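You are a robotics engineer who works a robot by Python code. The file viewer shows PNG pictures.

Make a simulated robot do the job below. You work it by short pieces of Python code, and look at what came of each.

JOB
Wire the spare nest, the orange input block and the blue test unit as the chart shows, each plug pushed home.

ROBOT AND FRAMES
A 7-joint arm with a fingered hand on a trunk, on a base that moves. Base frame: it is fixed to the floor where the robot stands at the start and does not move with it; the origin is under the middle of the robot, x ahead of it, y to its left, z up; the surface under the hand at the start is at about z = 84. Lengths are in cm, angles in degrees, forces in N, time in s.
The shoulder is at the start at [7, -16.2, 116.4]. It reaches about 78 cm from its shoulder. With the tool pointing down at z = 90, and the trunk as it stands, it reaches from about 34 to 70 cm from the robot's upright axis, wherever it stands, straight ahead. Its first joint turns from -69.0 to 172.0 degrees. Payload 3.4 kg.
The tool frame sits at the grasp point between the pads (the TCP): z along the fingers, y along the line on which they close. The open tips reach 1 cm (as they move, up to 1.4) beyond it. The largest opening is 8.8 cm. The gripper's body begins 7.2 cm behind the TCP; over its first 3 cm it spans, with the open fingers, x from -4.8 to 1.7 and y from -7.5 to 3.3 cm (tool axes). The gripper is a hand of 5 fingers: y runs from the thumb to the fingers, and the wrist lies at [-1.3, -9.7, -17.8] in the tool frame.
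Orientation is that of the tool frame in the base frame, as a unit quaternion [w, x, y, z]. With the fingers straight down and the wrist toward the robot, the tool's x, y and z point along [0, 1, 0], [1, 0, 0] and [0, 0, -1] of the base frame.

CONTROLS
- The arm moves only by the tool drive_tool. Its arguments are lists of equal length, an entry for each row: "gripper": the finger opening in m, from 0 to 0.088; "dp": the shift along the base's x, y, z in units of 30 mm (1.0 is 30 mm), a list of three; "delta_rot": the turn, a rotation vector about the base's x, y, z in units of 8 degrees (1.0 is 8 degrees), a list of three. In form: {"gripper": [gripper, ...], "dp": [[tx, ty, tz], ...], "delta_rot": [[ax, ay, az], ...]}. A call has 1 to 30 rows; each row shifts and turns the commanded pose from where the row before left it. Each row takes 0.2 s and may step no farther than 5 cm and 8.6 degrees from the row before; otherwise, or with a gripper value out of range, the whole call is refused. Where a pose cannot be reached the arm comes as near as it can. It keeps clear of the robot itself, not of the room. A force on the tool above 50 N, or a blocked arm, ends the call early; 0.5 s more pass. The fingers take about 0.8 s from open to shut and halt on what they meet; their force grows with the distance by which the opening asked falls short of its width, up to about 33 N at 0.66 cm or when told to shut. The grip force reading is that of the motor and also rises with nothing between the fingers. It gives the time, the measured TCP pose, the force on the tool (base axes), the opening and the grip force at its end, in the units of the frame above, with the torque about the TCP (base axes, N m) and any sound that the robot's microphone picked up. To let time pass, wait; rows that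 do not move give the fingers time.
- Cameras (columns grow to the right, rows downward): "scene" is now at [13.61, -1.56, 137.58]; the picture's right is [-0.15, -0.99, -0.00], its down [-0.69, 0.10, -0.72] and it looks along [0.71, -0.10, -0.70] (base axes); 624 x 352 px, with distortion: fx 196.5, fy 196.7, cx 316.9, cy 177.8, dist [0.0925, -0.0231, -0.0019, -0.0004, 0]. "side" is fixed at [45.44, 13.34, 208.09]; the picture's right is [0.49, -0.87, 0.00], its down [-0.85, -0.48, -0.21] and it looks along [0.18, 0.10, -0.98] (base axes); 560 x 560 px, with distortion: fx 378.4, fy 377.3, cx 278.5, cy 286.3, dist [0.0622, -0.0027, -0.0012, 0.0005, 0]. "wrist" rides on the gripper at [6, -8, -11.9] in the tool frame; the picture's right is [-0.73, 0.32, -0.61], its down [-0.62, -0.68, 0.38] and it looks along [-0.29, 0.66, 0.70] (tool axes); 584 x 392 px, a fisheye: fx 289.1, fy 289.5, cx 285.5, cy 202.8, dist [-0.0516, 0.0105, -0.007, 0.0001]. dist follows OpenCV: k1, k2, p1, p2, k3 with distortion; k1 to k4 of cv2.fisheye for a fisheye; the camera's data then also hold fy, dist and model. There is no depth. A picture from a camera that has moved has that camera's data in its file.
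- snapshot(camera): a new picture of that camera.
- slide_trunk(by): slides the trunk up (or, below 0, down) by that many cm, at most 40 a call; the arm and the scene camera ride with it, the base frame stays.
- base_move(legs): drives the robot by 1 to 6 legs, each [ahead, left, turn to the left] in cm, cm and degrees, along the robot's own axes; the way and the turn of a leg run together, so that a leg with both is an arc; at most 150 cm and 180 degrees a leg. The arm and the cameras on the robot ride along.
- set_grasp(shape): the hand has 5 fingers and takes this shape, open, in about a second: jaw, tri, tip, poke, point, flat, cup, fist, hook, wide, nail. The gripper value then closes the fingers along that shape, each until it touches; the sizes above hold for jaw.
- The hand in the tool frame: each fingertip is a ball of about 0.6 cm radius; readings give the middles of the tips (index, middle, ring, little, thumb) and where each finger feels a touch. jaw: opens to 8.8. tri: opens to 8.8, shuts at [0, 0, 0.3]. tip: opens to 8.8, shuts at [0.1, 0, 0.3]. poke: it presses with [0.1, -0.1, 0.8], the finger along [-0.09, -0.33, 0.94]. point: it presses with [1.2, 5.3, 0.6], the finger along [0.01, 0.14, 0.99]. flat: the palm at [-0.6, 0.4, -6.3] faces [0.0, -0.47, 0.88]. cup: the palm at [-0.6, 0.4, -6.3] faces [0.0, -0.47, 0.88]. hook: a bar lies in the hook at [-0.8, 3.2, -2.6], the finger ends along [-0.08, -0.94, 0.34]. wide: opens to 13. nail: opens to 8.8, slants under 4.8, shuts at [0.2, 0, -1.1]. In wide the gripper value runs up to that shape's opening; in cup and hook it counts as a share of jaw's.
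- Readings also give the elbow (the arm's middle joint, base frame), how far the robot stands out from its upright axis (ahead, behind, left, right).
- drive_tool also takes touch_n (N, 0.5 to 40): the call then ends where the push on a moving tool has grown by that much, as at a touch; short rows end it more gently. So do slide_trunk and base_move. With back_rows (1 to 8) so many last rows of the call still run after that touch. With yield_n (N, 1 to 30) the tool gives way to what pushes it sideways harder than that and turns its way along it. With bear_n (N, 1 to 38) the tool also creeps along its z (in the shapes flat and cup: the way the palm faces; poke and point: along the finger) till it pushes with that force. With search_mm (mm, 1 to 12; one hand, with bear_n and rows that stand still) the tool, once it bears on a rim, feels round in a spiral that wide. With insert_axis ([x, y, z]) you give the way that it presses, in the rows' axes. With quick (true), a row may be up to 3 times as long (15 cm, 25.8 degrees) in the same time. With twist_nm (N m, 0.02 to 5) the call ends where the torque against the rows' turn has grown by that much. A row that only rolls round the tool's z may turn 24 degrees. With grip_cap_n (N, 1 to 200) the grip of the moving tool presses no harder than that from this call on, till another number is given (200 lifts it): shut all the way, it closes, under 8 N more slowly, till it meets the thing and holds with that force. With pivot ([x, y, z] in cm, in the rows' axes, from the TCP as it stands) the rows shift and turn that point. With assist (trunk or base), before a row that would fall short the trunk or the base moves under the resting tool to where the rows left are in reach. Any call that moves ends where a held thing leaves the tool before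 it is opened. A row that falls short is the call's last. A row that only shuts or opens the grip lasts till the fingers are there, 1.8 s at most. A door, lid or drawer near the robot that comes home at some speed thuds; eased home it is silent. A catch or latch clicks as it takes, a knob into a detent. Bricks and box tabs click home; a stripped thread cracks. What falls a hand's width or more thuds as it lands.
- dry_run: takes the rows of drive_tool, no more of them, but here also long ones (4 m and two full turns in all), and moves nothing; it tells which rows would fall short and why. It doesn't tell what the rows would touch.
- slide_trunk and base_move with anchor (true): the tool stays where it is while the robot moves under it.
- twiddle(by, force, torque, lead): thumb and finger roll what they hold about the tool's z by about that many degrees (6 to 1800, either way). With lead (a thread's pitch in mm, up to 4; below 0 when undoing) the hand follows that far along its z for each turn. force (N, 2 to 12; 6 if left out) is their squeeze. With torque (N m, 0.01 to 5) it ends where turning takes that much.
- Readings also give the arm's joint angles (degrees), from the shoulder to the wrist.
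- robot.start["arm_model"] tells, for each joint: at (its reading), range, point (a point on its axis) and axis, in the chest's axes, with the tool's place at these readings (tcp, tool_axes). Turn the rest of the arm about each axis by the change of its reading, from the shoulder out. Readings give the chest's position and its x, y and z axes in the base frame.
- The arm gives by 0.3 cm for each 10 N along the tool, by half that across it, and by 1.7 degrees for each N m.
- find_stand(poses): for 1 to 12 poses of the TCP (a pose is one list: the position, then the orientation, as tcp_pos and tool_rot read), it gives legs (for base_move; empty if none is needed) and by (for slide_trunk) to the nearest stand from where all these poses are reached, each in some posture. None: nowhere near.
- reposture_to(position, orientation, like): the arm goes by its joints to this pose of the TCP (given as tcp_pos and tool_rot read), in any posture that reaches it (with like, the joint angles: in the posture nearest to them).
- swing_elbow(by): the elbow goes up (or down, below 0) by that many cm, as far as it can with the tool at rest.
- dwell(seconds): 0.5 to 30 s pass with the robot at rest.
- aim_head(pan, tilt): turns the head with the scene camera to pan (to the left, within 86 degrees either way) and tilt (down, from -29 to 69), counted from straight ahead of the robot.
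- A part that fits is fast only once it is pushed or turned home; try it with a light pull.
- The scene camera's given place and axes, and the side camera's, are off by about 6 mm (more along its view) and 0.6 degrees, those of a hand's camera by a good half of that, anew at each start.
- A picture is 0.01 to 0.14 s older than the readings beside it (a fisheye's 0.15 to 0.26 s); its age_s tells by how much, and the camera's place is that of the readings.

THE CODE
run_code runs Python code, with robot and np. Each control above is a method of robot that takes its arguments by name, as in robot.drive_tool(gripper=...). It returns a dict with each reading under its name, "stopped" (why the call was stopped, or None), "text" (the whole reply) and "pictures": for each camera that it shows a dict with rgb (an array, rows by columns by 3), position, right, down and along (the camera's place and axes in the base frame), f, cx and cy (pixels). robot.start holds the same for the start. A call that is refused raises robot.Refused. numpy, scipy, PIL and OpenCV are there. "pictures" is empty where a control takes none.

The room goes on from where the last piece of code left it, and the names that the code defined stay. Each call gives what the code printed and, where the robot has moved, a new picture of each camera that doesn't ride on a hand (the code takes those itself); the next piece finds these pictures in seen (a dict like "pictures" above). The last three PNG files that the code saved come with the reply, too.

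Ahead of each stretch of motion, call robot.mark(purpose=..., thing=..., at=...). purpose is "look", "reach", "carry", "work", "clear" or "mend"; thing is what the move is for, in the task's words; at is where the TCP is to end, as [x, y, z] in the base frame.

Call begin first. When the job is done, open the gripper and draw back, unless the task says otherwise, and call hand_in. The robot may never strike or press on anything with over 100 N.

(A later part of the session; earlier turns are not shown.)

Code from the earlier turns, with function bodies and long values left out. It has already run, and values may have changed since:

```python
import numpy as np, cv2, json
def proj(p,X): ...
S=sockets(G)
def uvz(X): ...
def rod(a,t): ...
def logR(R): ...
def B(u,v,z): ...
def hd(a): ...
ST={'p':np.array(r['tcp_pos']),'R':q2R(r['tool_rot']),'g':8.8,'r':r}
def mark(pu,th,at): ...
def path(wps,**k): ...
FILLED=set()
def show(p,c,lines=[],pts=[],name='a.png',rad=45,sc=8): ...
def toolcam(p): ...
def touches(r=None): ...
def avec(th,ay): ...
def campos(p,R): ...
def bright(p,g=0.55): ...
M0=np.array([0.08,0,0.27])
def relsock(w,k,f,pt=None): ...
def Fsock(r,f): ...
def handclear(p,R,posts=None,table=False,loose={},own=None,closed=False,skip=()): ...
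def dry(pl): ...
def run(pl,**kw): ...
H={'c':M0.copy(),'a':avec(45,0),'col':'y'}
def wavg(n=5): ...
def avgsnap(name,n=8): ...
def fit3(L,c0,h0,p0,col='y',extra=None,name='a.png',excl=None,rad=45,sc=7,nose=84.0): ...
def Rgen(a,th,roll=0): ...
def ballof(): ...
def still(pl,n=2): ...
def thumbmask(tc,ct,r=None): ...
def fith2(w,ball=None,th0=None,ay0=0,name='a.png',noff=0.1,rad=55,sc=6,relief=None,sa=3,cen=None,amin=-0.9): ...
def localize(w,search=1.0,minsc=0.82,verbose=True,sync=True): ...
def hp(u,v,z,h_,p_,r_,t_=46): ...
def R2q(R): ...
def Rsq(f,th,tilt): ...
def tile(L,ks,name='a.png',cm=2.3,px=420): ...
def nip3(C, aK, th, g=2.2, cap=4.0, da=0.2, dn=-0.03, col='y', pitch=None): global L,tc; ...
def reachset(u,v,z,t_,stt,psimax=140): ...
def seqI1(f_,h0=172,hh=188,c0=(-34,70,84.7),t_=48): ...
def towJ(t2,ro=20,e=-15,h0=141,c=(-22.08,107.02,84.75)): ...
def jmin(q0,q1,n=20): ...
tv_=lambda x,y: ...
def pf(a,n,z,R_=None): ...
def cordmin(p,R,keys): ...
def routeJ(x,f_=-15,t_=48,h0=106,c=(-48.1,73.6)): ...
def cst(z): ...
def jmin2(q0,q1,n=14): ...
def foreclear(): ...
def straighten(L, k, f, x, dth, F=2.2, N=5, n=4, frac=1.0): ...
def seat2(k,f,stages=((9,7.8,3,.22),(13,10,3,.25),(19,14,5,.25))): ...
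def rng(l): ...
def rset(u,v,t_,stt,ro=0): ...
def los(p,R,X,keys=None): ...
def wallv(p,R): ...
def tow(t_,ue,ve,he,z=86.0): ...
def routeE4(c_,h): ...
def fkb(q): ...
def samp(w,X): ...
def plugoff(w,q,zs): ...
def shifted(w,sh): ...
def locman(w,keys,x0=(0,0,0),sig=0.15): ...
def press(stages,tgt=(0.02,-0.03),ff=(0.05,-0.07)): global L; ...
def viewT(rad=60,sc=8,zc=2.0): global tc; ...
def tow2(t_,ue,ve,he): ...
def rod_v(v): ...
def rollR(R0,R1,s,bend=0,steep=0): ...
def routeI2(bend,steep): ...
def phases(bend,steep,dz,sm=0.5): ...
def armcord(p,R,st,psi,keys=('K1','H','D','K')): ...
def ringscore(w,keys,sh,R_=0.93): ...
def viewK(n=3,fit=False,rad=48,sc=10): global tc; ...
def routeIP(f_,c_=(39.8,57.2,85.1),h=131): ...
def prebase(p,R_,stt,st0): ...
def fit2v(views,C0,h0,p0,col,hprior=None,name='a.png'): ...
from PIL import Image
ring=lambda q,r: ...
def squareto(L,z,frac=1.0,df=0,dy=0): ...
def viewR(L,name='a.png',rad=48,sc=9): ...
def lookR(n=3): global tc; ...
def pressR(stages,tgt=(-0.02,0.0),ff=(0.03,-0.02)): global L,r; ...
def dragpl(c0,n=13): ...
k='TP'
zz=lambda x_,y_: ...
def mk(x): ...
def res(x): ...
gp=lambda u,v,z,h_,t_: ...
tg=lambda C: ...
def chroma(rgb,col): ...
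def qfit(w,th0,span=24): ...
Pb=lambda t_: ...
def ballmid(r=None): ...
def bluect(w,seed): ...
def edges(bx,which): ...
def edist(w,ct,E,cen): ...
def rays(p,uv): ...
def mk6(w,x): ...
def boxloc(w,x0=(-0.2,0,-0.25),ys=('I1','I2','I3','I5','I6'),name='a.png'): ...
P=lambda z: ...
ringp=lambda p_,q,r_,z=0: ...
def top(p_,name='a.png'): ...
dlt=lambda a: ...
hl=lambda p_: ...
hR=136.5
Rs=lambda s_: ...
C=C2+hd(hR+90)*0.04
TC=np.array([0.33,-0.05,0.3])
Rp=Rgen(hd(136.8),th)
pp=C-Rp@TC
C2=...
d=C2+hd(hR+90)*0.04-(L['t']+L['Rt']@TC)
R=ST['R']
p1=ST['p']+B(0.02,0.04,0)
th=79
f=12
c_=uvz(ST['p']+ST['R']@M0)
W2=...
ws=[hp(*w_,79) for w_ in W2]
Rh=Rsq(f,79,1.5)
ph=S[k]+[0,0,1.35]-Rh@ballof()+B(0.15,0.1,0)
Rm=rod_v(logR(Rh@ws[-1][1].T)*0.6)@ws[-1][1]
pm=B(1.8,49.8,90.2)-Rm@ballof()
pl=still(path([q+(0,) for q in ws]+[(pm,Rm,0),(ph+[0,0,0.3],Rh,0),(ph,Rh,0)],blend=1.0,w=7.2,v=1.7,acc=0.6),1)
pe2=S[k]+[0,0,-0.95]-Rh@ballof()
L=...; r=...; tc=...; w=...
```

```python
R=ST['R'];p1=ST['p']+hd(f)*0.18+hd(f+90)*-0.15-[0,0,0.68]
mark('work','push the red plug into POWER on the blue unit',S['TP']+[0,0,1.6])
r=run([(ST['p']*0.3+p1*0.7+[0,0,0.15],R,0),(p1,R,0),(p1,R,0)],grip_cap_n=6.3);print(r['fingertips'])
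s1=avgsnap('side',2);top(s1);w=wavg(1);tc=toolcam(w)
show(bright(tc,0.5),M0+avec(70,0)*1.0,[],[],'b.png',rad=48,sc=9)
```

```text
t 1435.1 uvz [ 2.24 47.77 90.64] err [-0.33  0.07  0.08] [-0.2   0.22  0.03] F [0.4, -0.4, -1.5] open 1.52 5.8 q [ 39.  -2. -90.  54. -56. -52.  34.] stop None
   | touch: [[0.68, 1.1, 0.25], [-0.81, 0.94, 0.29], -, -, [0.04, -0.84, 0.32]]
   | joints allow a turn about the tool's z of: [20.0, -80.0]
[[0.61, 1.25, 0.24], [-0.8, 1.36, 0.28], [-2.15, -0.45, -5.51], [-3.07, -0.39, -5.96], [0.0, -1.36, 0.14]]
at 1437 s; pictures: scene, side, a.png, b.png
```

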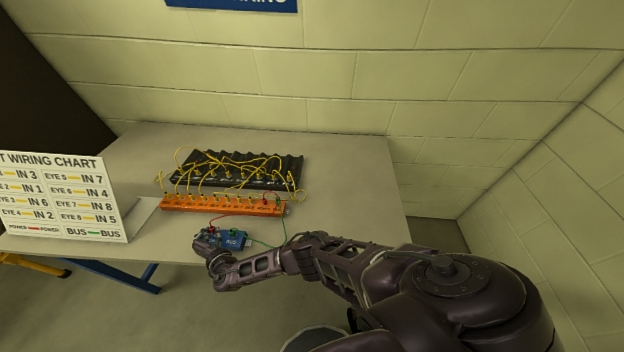

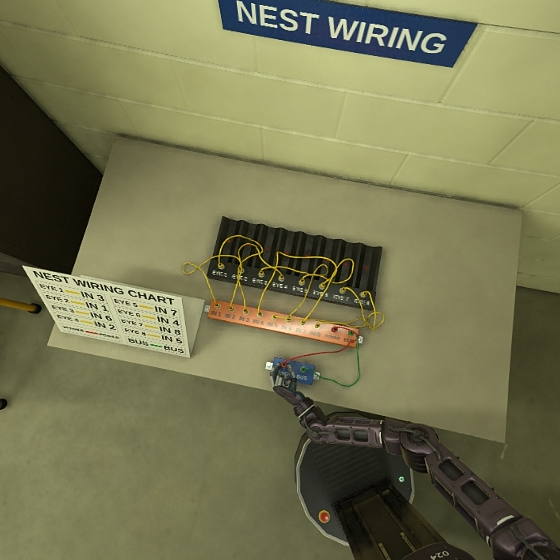

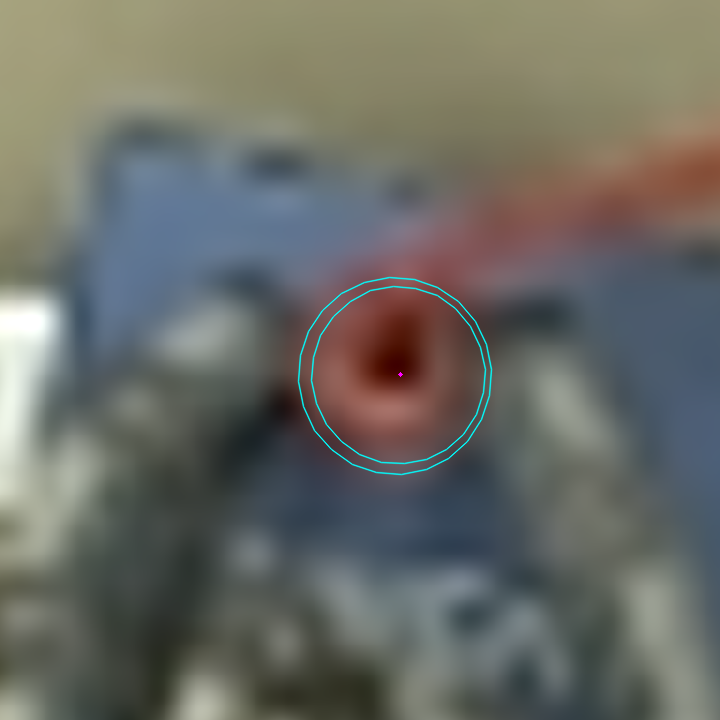

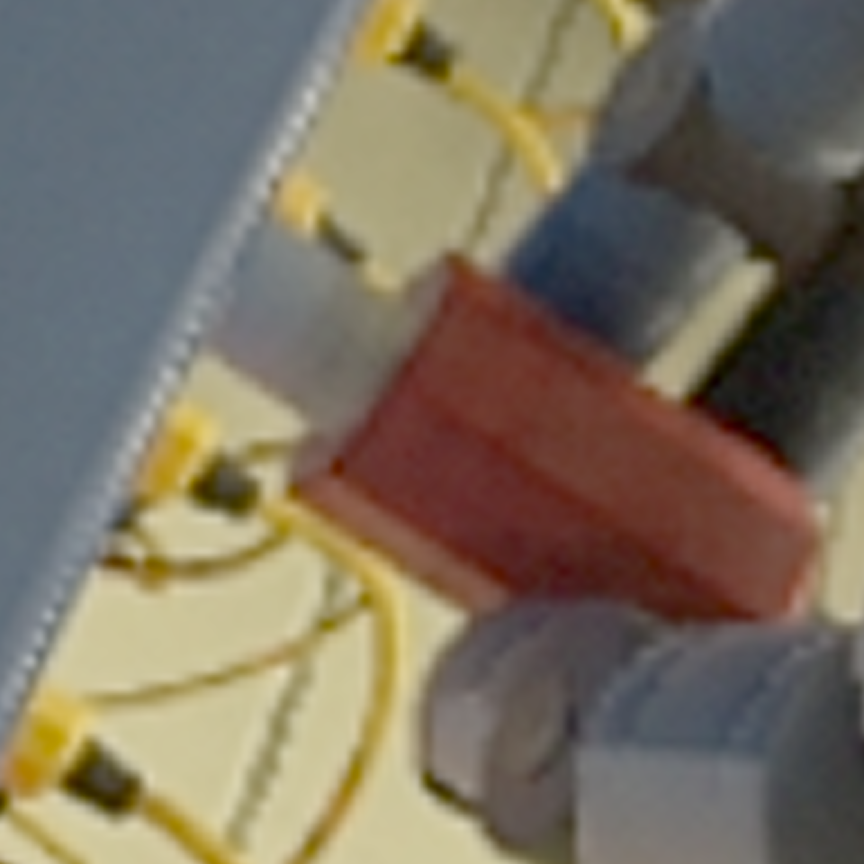

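```python
R=ST['R'];p1=ST['p']+hd(f)*0.08+hd(f+90)*-0.08;zb0=ST['r']['tcp_pos'][2]
r=run([(p1-[0,0,dz],R,0) for dz in (0.08,0.3,0.5,0.6,0.6)],bear_n=2.5,insert_axis=[0,0,-1],grip_cap_n=6.5);print(r['fingertips'],Fsock(r,f),'sank',zb0-r['tcp_pos'][2])
s1=avgsnap('side',2);top(s1);w=wavg(2);tc=toolcam(w)
show(bright(tc,0.5),M0+avec(70,0)*1.0,[],[],'b.png',rad=48,sc=9)
```

```text
t 1442.7 uvz [ 2.28 48.04 90.19] err [-0.17  0.14  0.23] [0.08 0.13 0.09] F [0.4, -0.9, 3.9] open 1.41 6.2 q [ 39.  -3. -90.  51. -58. -52.  37.] stop None
   | touch: [[0.7, 0.88, 0.31], [-0.84, 0.88, 0.3], -, -, [-0.07, -0.95, 0.33]]
   | joints allow a turn about the tool's z of: [20.0, -80.0]
[[0.61, 1.25, 0.24], [-0.8, 1.36, 0.28], [-2.15, -0.45, -5.51], [-3.07, -0.39, -5.96], [-0.24, -1.28, 0.13]] [-0.09 -0.98  3.9 ] sank 0.45000000000000284
at 1443 s; pictures: scene, side, a.png, b.png
```

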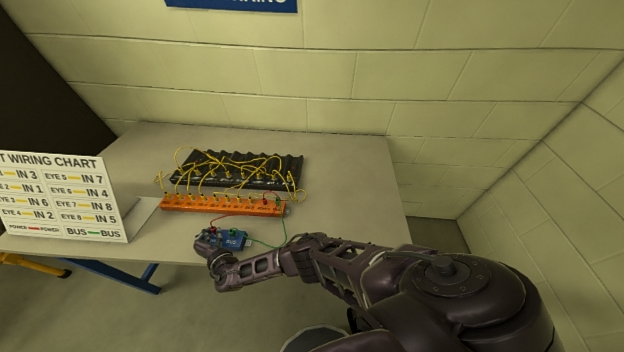

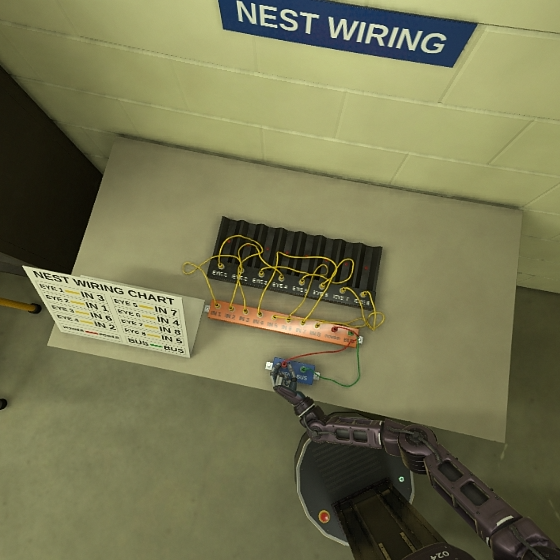

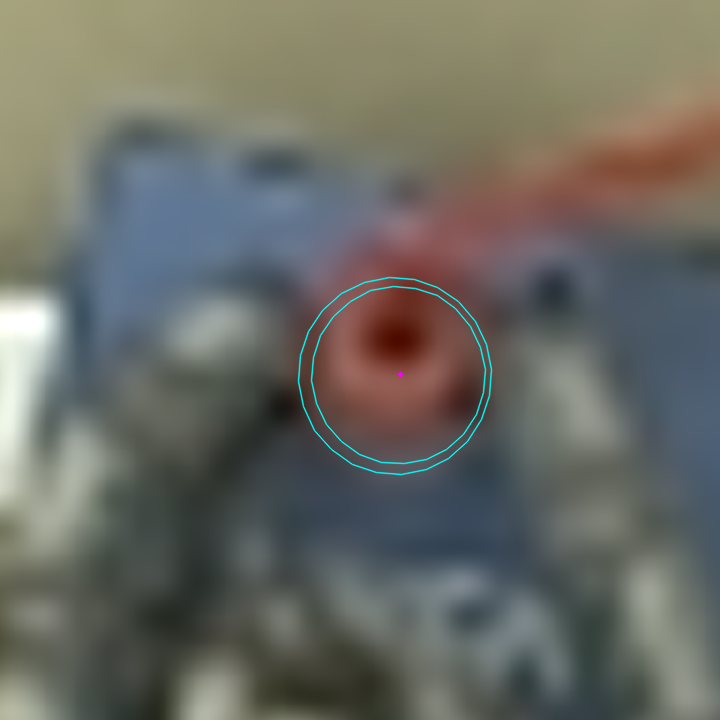

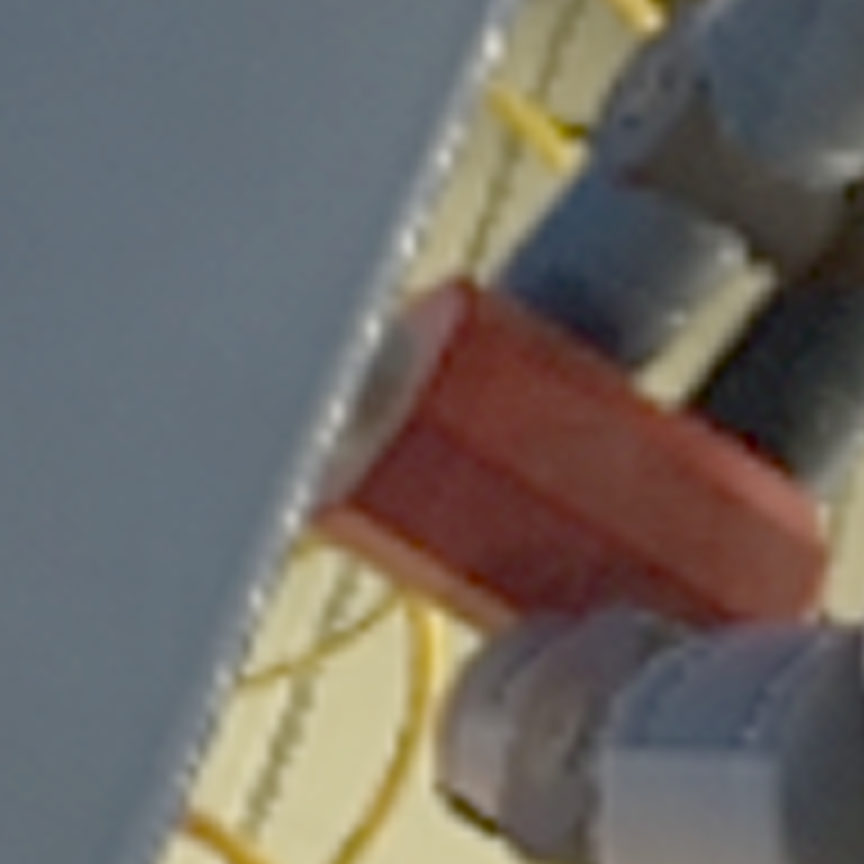

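```python
def lookT():
    global w,tc,s1
    s1=avgsnap('side',2);top(s1);w=wavg(2);tc=toolcam(w);show(bright(tc,0.5),M0+avec(70,0)*1.0,[],[],'b.png',rad=48,sc=9)
def stageT(F,N,df,dy,dz,n=3,dth=0):
    R=rod(hd(f+90),np.radians(-dth))@ST['R'];c0=ST['p']+ST['R']@ballmid();p1=c0+hd(f)*df+hd(f+90)*dy-[0,0,dz]-R@ballmid()
    r=run([(p1,R,0)]*n,bear_n=F,insert_axis=[0,0,-1],grip_cap_n=N);print(r['fingertips'],'F',Fsock(r,f),'total',round(zb0-r['tcp_pos'][2],2));return r
r=stageT(6,7.5,-0.22,-0.04,0.22);lookT()
```

```text
t 1443.5 uvz [ 2.28 47.79 90.02] err [-0.07  0.06  0.05] [-0.23 -0.06  0.1 ] F [0.4, 0.2, 3.7] open 1.29 7.3 q [ 38.  -3. -90.  51. -58. -52.  37.] stop None
   | mean force: [0.63, 0.48, 3.87]
   | touch: [[0.71, 0.9, 0.3], [-0.81, 0.89, 0.25], -, -, [-0.07, -0.92, 0.28]]
   | joints allow a turn about the tool's z of: [20.0, -80.0]
[[0.61, 1.25, 0.24], [-0.81, 1.28, 0.34], [-2.15, -0.45, -5.51], [-3.07, -0.39, -5.96], [-0.21, -1.35, 0.29]] F [0.78 0.11 3.87] total 0.62
at 1444 s; pictures: scene, side, a.png, b.png
```

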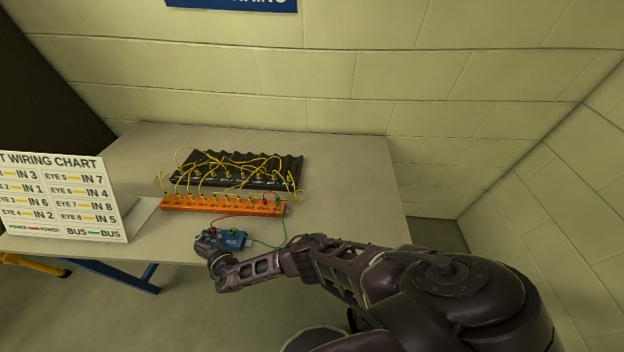

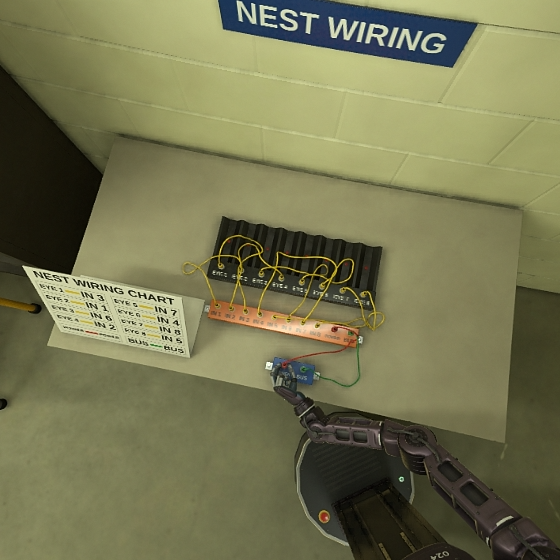

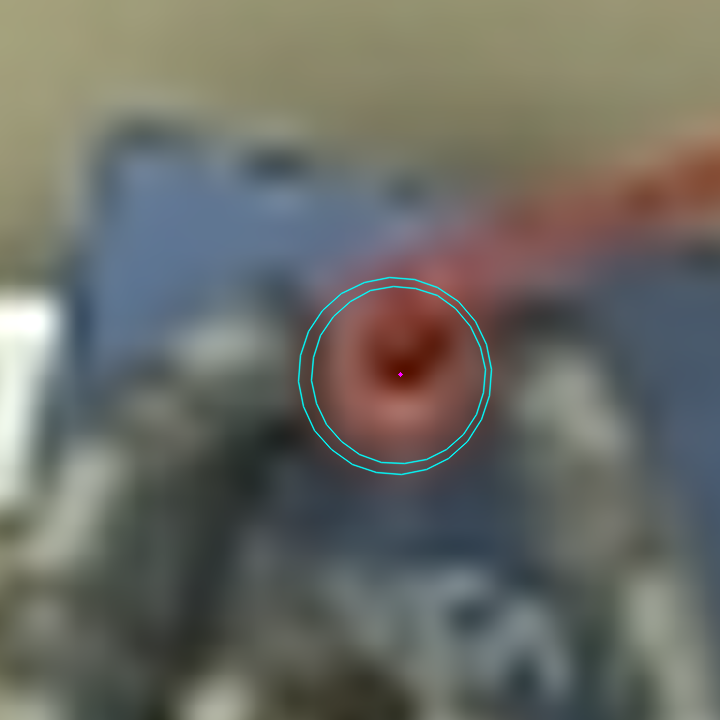

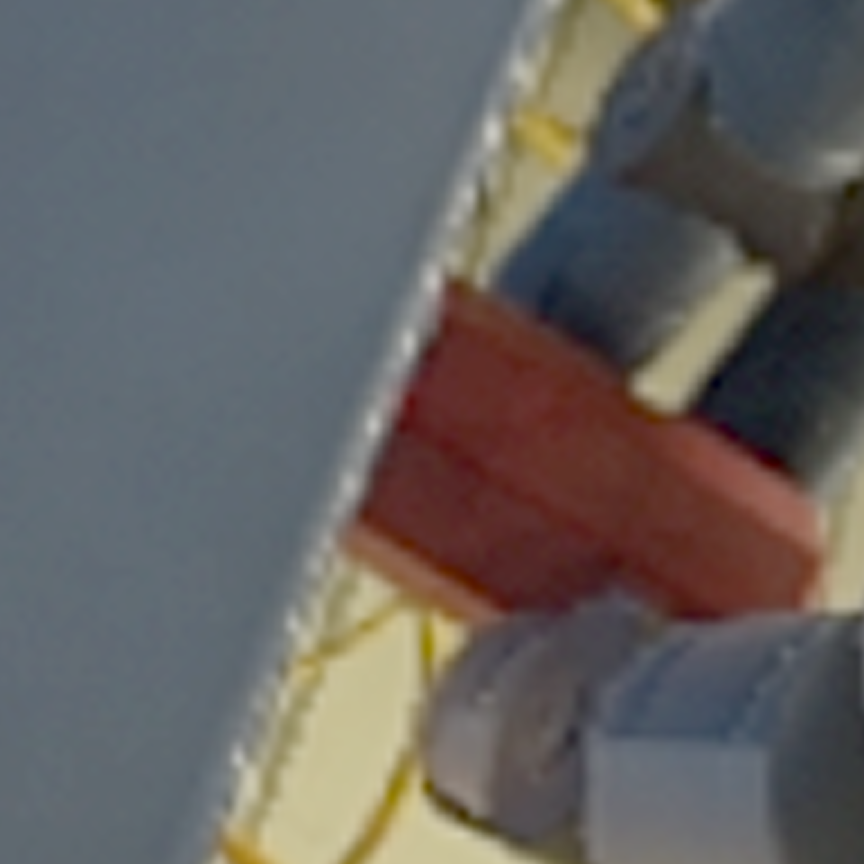

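```python
for F_,N_,dz_,n_ in ((9,9,0.22,3),(13,11.5,0.28,3),(18,14,0.28,4)):
    Fs=Fsock(ST['r'],f);r=stageT(F_,N_,float(np.clip(0.04*Fs[0],-0.06,0.06))-0.02,float(np.clip(0.04*Fs[1],-0.06,0.06)),dz_,n=n_)
    t_=touches(r)
    if 'snap' in r['text'] or 'click' in r['text']: print('SNAP');break
    if r['stopped'] or r['opening']<1.0 or np.hypot(*Fsock(r,f)[:2])>3.5 or not(t_ and t_[0] and t_[1] and t_[4]): print('check');break
lookT()
```

```text
t 1444.6 uvz [ 2.39 47.72 89.78] err [-0.05 -0.13 -0.02] [ 0.23  0.06 -0.1 ] F [0.0, 0.2, 6.8] open 1.32 8.6 q [ 38.  -3. -90.  50. -58. -52.  38.] stop None
   | mean force: [0.62, 0.43, 6.1]
   | touch: [[0.77, 0.92, 0.31], [-0.67, 0.94, 0.28], -, -, [-0.17, -0.84, 0.36]]
   | joints allow a turn about the tool's z of: [20.0, -80.0]
[[0.61, 1.25, 0.24], [-0.81, 1.28, 0.34], [-2.15, -0.45, -5.51], [-3.07, -0.39, -5.96], [-0.19, -1.26, 0.32]] F [0.75 0.07 6.1 ] total 0.86
t 1445.8 uvz [ 2.28 47.76 89.51] err [0.   0.1  0.01] [ 0.22 -0.2  -0.03] F [0.1, -0.2, 10.5] open 1.34 11.1 q [ 38.  -4. -90.  48. -60. -51.  40.] stop None
   | mean force: [-0.25, 0.43, 10.05]
   | touch: [[0.64, 0.92, 0.29], [-0.83, 0.88, 0.13], -, -, [-0.24, -0.92, 0.2]]
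   | joints allow a turn about the tool's z of: [10.0, -80.0]
[[0.75, 1.18, 0.24], [-0.81, 1.28, 0.34], [-2.15, -0.45, -5.51], [-3.07, -0.39, -5.96], [-0.23, -1.31, 0.19]] F [-0.01  0.5  10.05] total 1.13
t 1446.8 uvz [ 2.33 47.79 88.78] err [ 0.07 -0.05 -0.45] [0. 0. 0.] F [0.6, 0.2, 10.4] open 1.35 13.7 q [ 38.  -5. -91.  44. -61. -51.  42.] stop None
   | mean force: [0.32, -0.53, 8.64]
   | touch: [[0.71, 0.93, 0.24], [-0.84, 0.91, 0.24], -, -, [-0.01, -0.83, 0.19]]
   | joints allow a turn about the tool's z of: [10.0, -70.0]
   | heard: snap
[[0.58, 1.19, 0.13], [-0.8, 1.05, 0.22], [-2.15, -0.45, -5.51], [-3.07, -0.39, -5.96], [-0.05, -1.07, 0.16]] F [ 0.02 -0.62  8.64] total 1.86
SNAP
at 1447 s; pictures: scene, side, a.png, b.png
```

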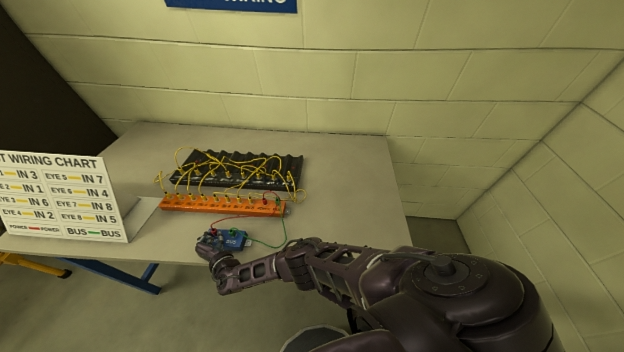

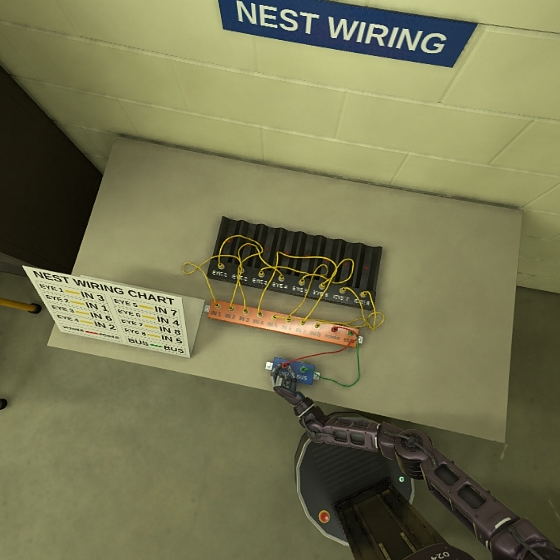

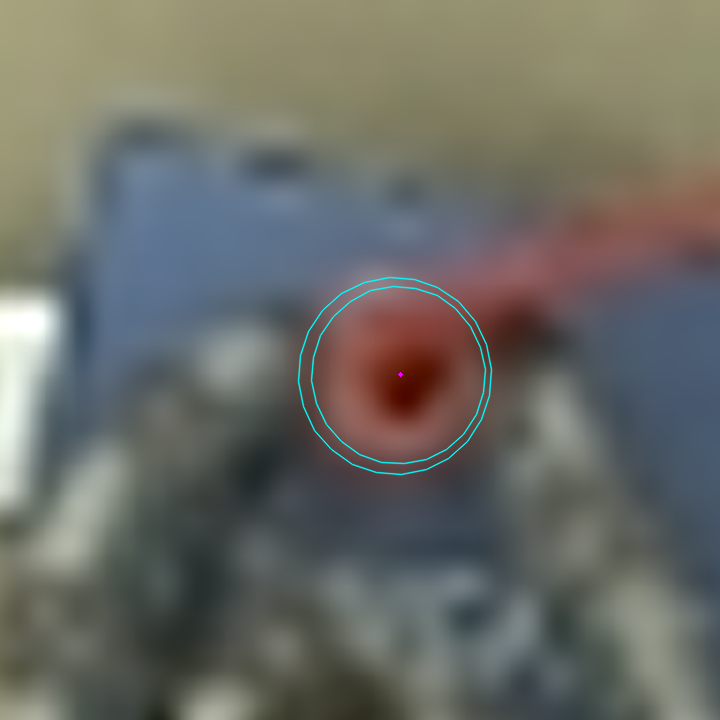

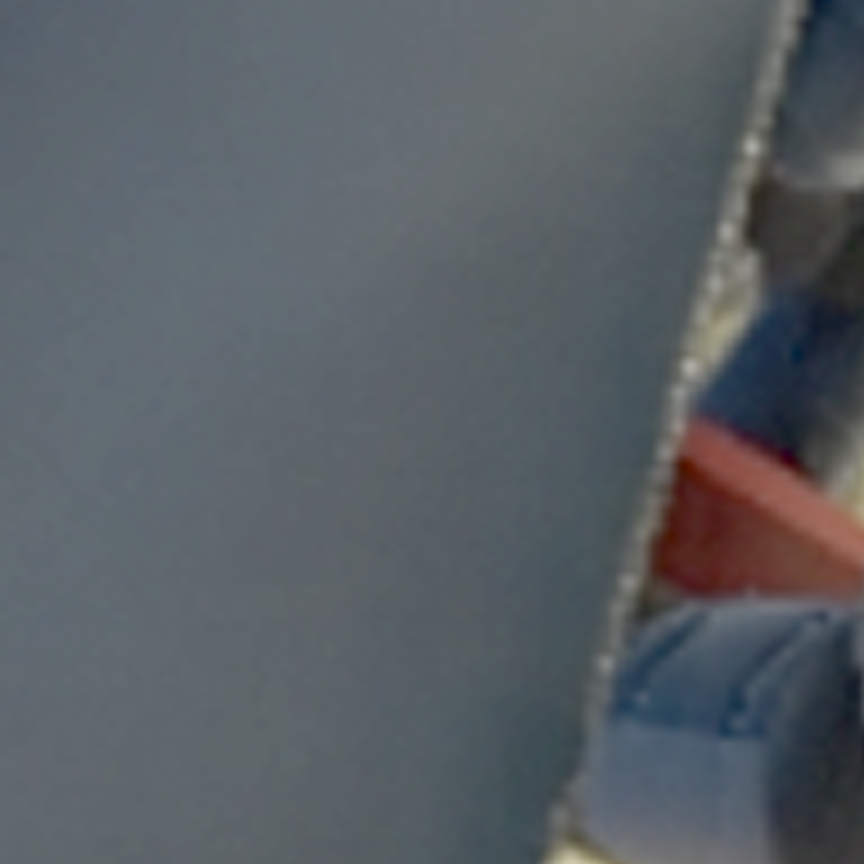

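```python
mark('work','light pull on the plug in POWER on the blue unit',ST['p']+[0,0,0.7])
R=ST['R'];p1=ST['p']+[0,0,0.32]
r=run([(p1,R,0)]*4,bear_n=3.5,insert_axis=[0,0,1],grip_cap_n=9);print(r['fingertips'],'F',Fsock(r,f),'total',round(zb0-r['tcp_pos'][2],2));lookT()
```

```text
t 1448.0 uvz [ 2.27 47.78 89.31] err [-0.02  0.06  0.21] [-0.59  0.35  0.04] F [-1.2, -0.9, -5.9] open 1.23 9.1 q [ 38.  -4. -90.  49. -59. -51.  38.] stop None
   | mean force: [-0.77, -0.35, -4.48]
   | touch: [[0.78, 0.86, 0.4], [-0.72, 0.96, 0.27], -, -, [0.33, -0.92, 0.27]]
   | joints allow a turn about the tool's z of: [20.0, -80.0]
[[0.79, 1.19, 0.32], [-0.74, 1.21, 0.24], [-2.15, -0.45, -5.51], [-3.07, -0.39, -5.96], [0.3, -1.24, 0.34]] F [-0.84  0.07 -4.48] total 1.33
at 1448 s; pictures: scene, side, a.png, b.png
```

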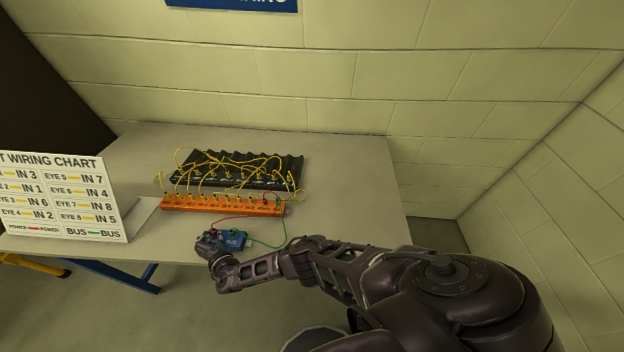

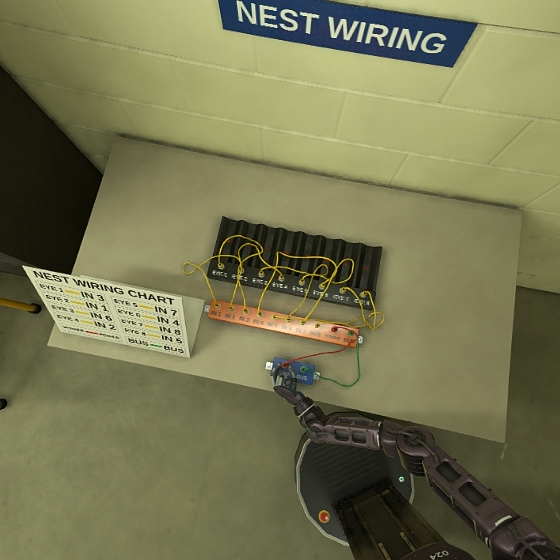

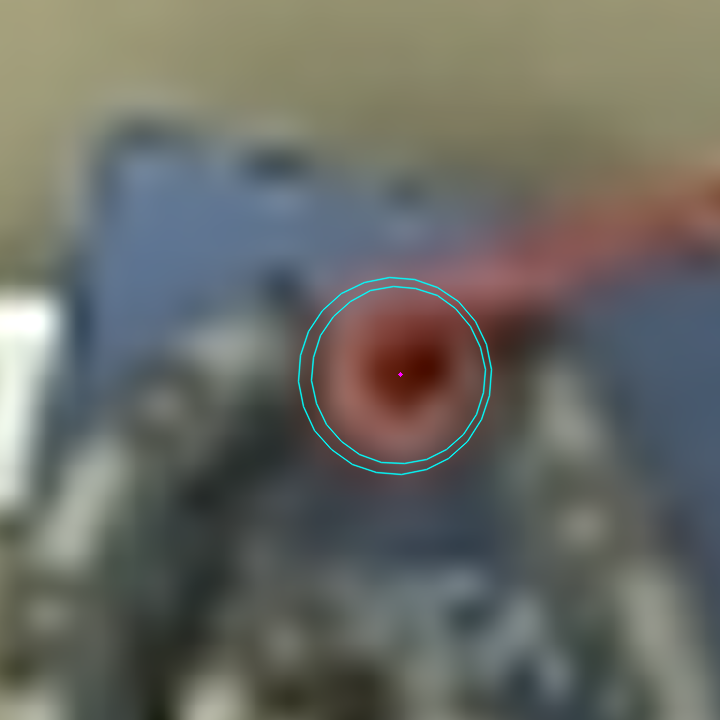

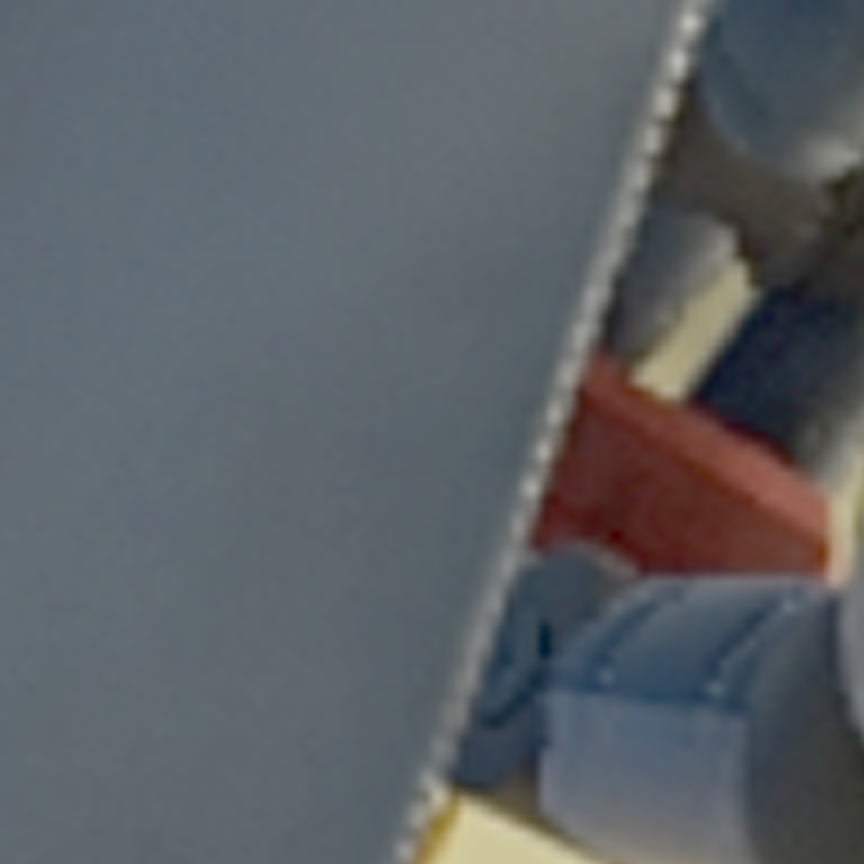

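```python
FILLED.add('TP');R0=ST['R'];p0=ST['p']-[0,0,0.2]
R1=Rsq(10,66,0);R2_=Rsq(5,46,0)
pl=[(p0,R0,3.2)]*2+still(path([(p0+[0,0,0.7]-hd(f)*0.6,R0,3.2),(p0+[0,0,1.8]-hd(f)*3.2,R1,3.2),(B(6.5,42.0,95.5),R2_,3.2)],blend=1.2,w=8,v=3,p0=p0,g0=3.2),1)
for p_,R_,_ in pl: print(uvz(p_).round(1),campos(p_,R_).round(1),handclear(p_,R_,table=True),round(float(cordmin(p_,R_,['G'])),1))
if dry(pl):
    mark('clear','red plug in POWER on the blue unit',pl[-1][0]);r=run(pl,grip_cap_n=9)
    w=wavg(5);Image.fromarray(w['rgb']).resize((1168,784),Image.LANCZOS).save('b.png')
    L=locman(w,['I3','I4','I5','I6'],x0=(-0.1,0,-0.2),sig=0.25);tile(L,['TP','TB','I3','I4','I5','I6'],'a.png')
```

```text
[ 2.3 47.8 89.1] [13.6 36.2 85.2] (0.7, 'itip/9') 3.1
[ 2.3 47.8 89.1] [13.6 36.2 85.2] (0.7, 'itip/9') 3.1
[ 2.4 47.2 89.8] [13.7 35.5 86. ] (0.8, 'itip/9') 3.4
[ 2.6 46.1 90.3] [13.9 34.  87.8] (1.3, 'itip/9') 3.6
[ 3.  44.8 90.9] [14.1 32.4 90.1] (2.2, 'itip/9') 4.2
[ 4.  43.9 92.2] [14.7 31.1 93. ] (3.1, 'ttip/25') 4.1
[ 5.1 43.  93.7] [15.5 30.2 96.1] (4.3, 'ttip/25') 4.6
[ 6.  42.3 94.9] [16.1 29.5 98.6] (5.5, 'ttip/25') 5.5
[ 6.5 42.  95.5] [16.4 29.2 99.8] (6.2, 'ttip/25') 5.9
[ 6.5 42.  95.5] [16.4 29.2 99.8] (6.2, 'ttip/25') 5.9
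t 1450.3 uvz [ 6.68 41.96 95.58] err [ 0.01 -0.18  0.08] [ 0.42 -0.25  0.3 ] F [-0.7, -0.7, 0.3] open 3.25 0.2 q [ 37.   8. -76.  95. -12. -69.   7.] stop None
   | joints allow a turn about the tool's z of: [60.0, -120.0]
shift [ 0.08 -0.72  0.09] score [np.float64(0.33), np.float64(0.16), np.float64(0.61), np.float64(0.7)]
at 1450 s; pictures: scene, side, b.png, a.png
```

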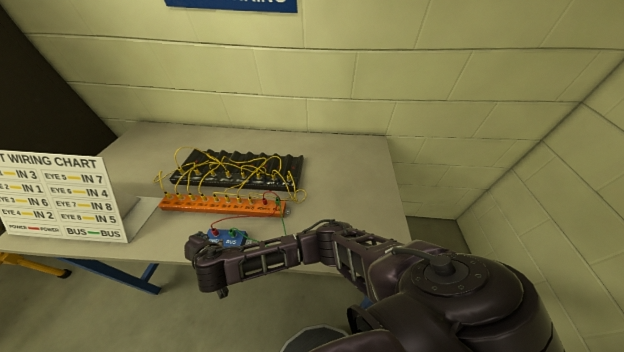

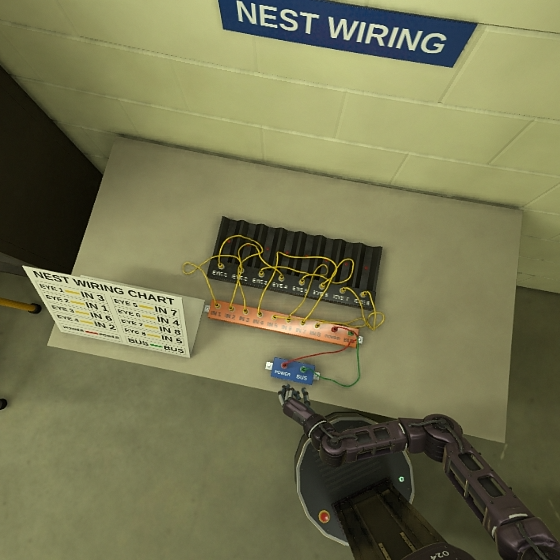

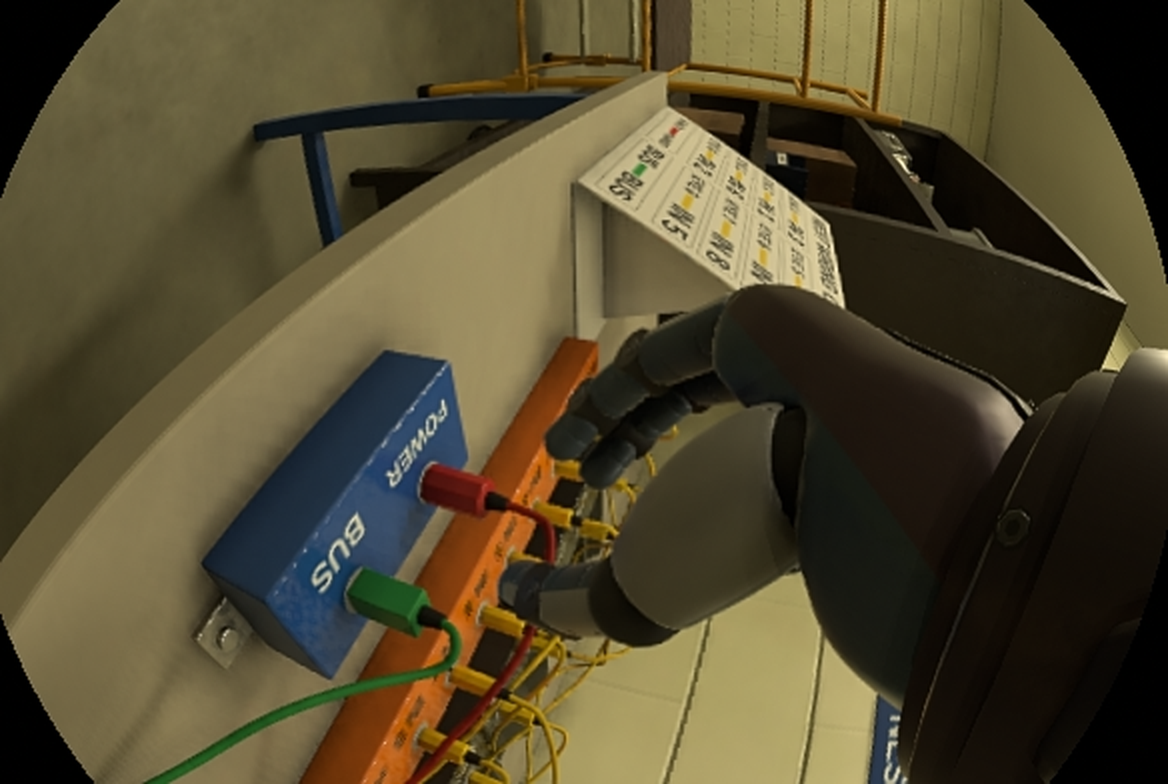

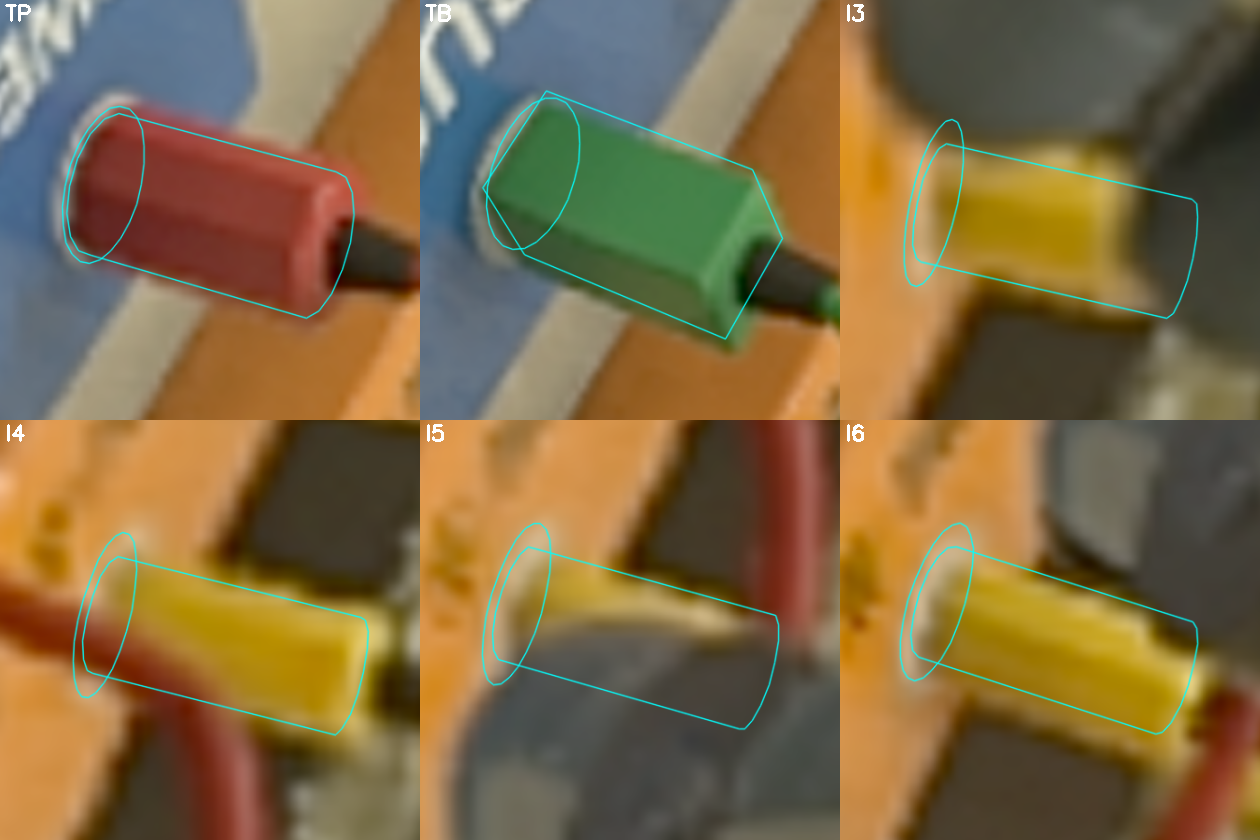

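```python
p2,R2_=gp(24,42.5,98.5,92,40)
pl=still(path([(p2,R2_,4.5)],w=8.4,v=3.5),1)
print([handclear(p_,R_,table=True)[0] for p_,R_,_ in pl],[round(float(cordmin(p_,R_,['G'])),1) for p_,R_,_ in pl],campos(p2,R2_))
if dry(pl):
    mark('clear','hand clear of the wired units',p2);r=run(pl)
    w=wavg(6);Image.fromarray(w['rgb']).resize((1460,980),Image.LANCZOS).save('b.png')
    L=locman(w,['I5','I6','I7','I8'],x0=(-0.1,0,-0.1),sig=0.25);tile(L,['IP','IB','I8','I7','I6','I5','I4','I3','I2','I1','TP','TB'],'a.png',px=330);tile(L,['E%d'%i for i in range(1,9)],'c.png',px=330)
```

```text
[6.3, 6.5, 6.7, 6.7, 6.9, 7.2, 7.8, 8.4, 9.2, 10.1, 11.1, 12.1, 12.6, 13.0, 13.3, 13.6, 13.8, 13.8] [5.8, 5.7, 5.7, 5.8, 5.8, 6.0, 6.5, 7.0, 7.7, 8.4, 9.3, 10.1, 11.0, 11.9, 12.7, 13.4, 13.6, 13.6] [ 30.24  33.97 111.66]
t 1454.8 uvz [24.48 42.49 98.91] err [ 0.05 -0.22  0.3 ] [-0.13 -0.05 -0.21] F [-0.9, 0.9, 0.0] open 4.41 0.1 q [-15.  18. -24. 132. -10. -55.  85.] stop None
   | joints allow a turn about the tool's z of: [30.0, -320.0]
shift [ 0.06 -0.01 -0.02] score [np.float64(0.76), np.float64(0.73), np.float64(0.66), np.float64(0.69)]
at 1455 s; pictures: scene, side, b.png, a.png, c.png
```

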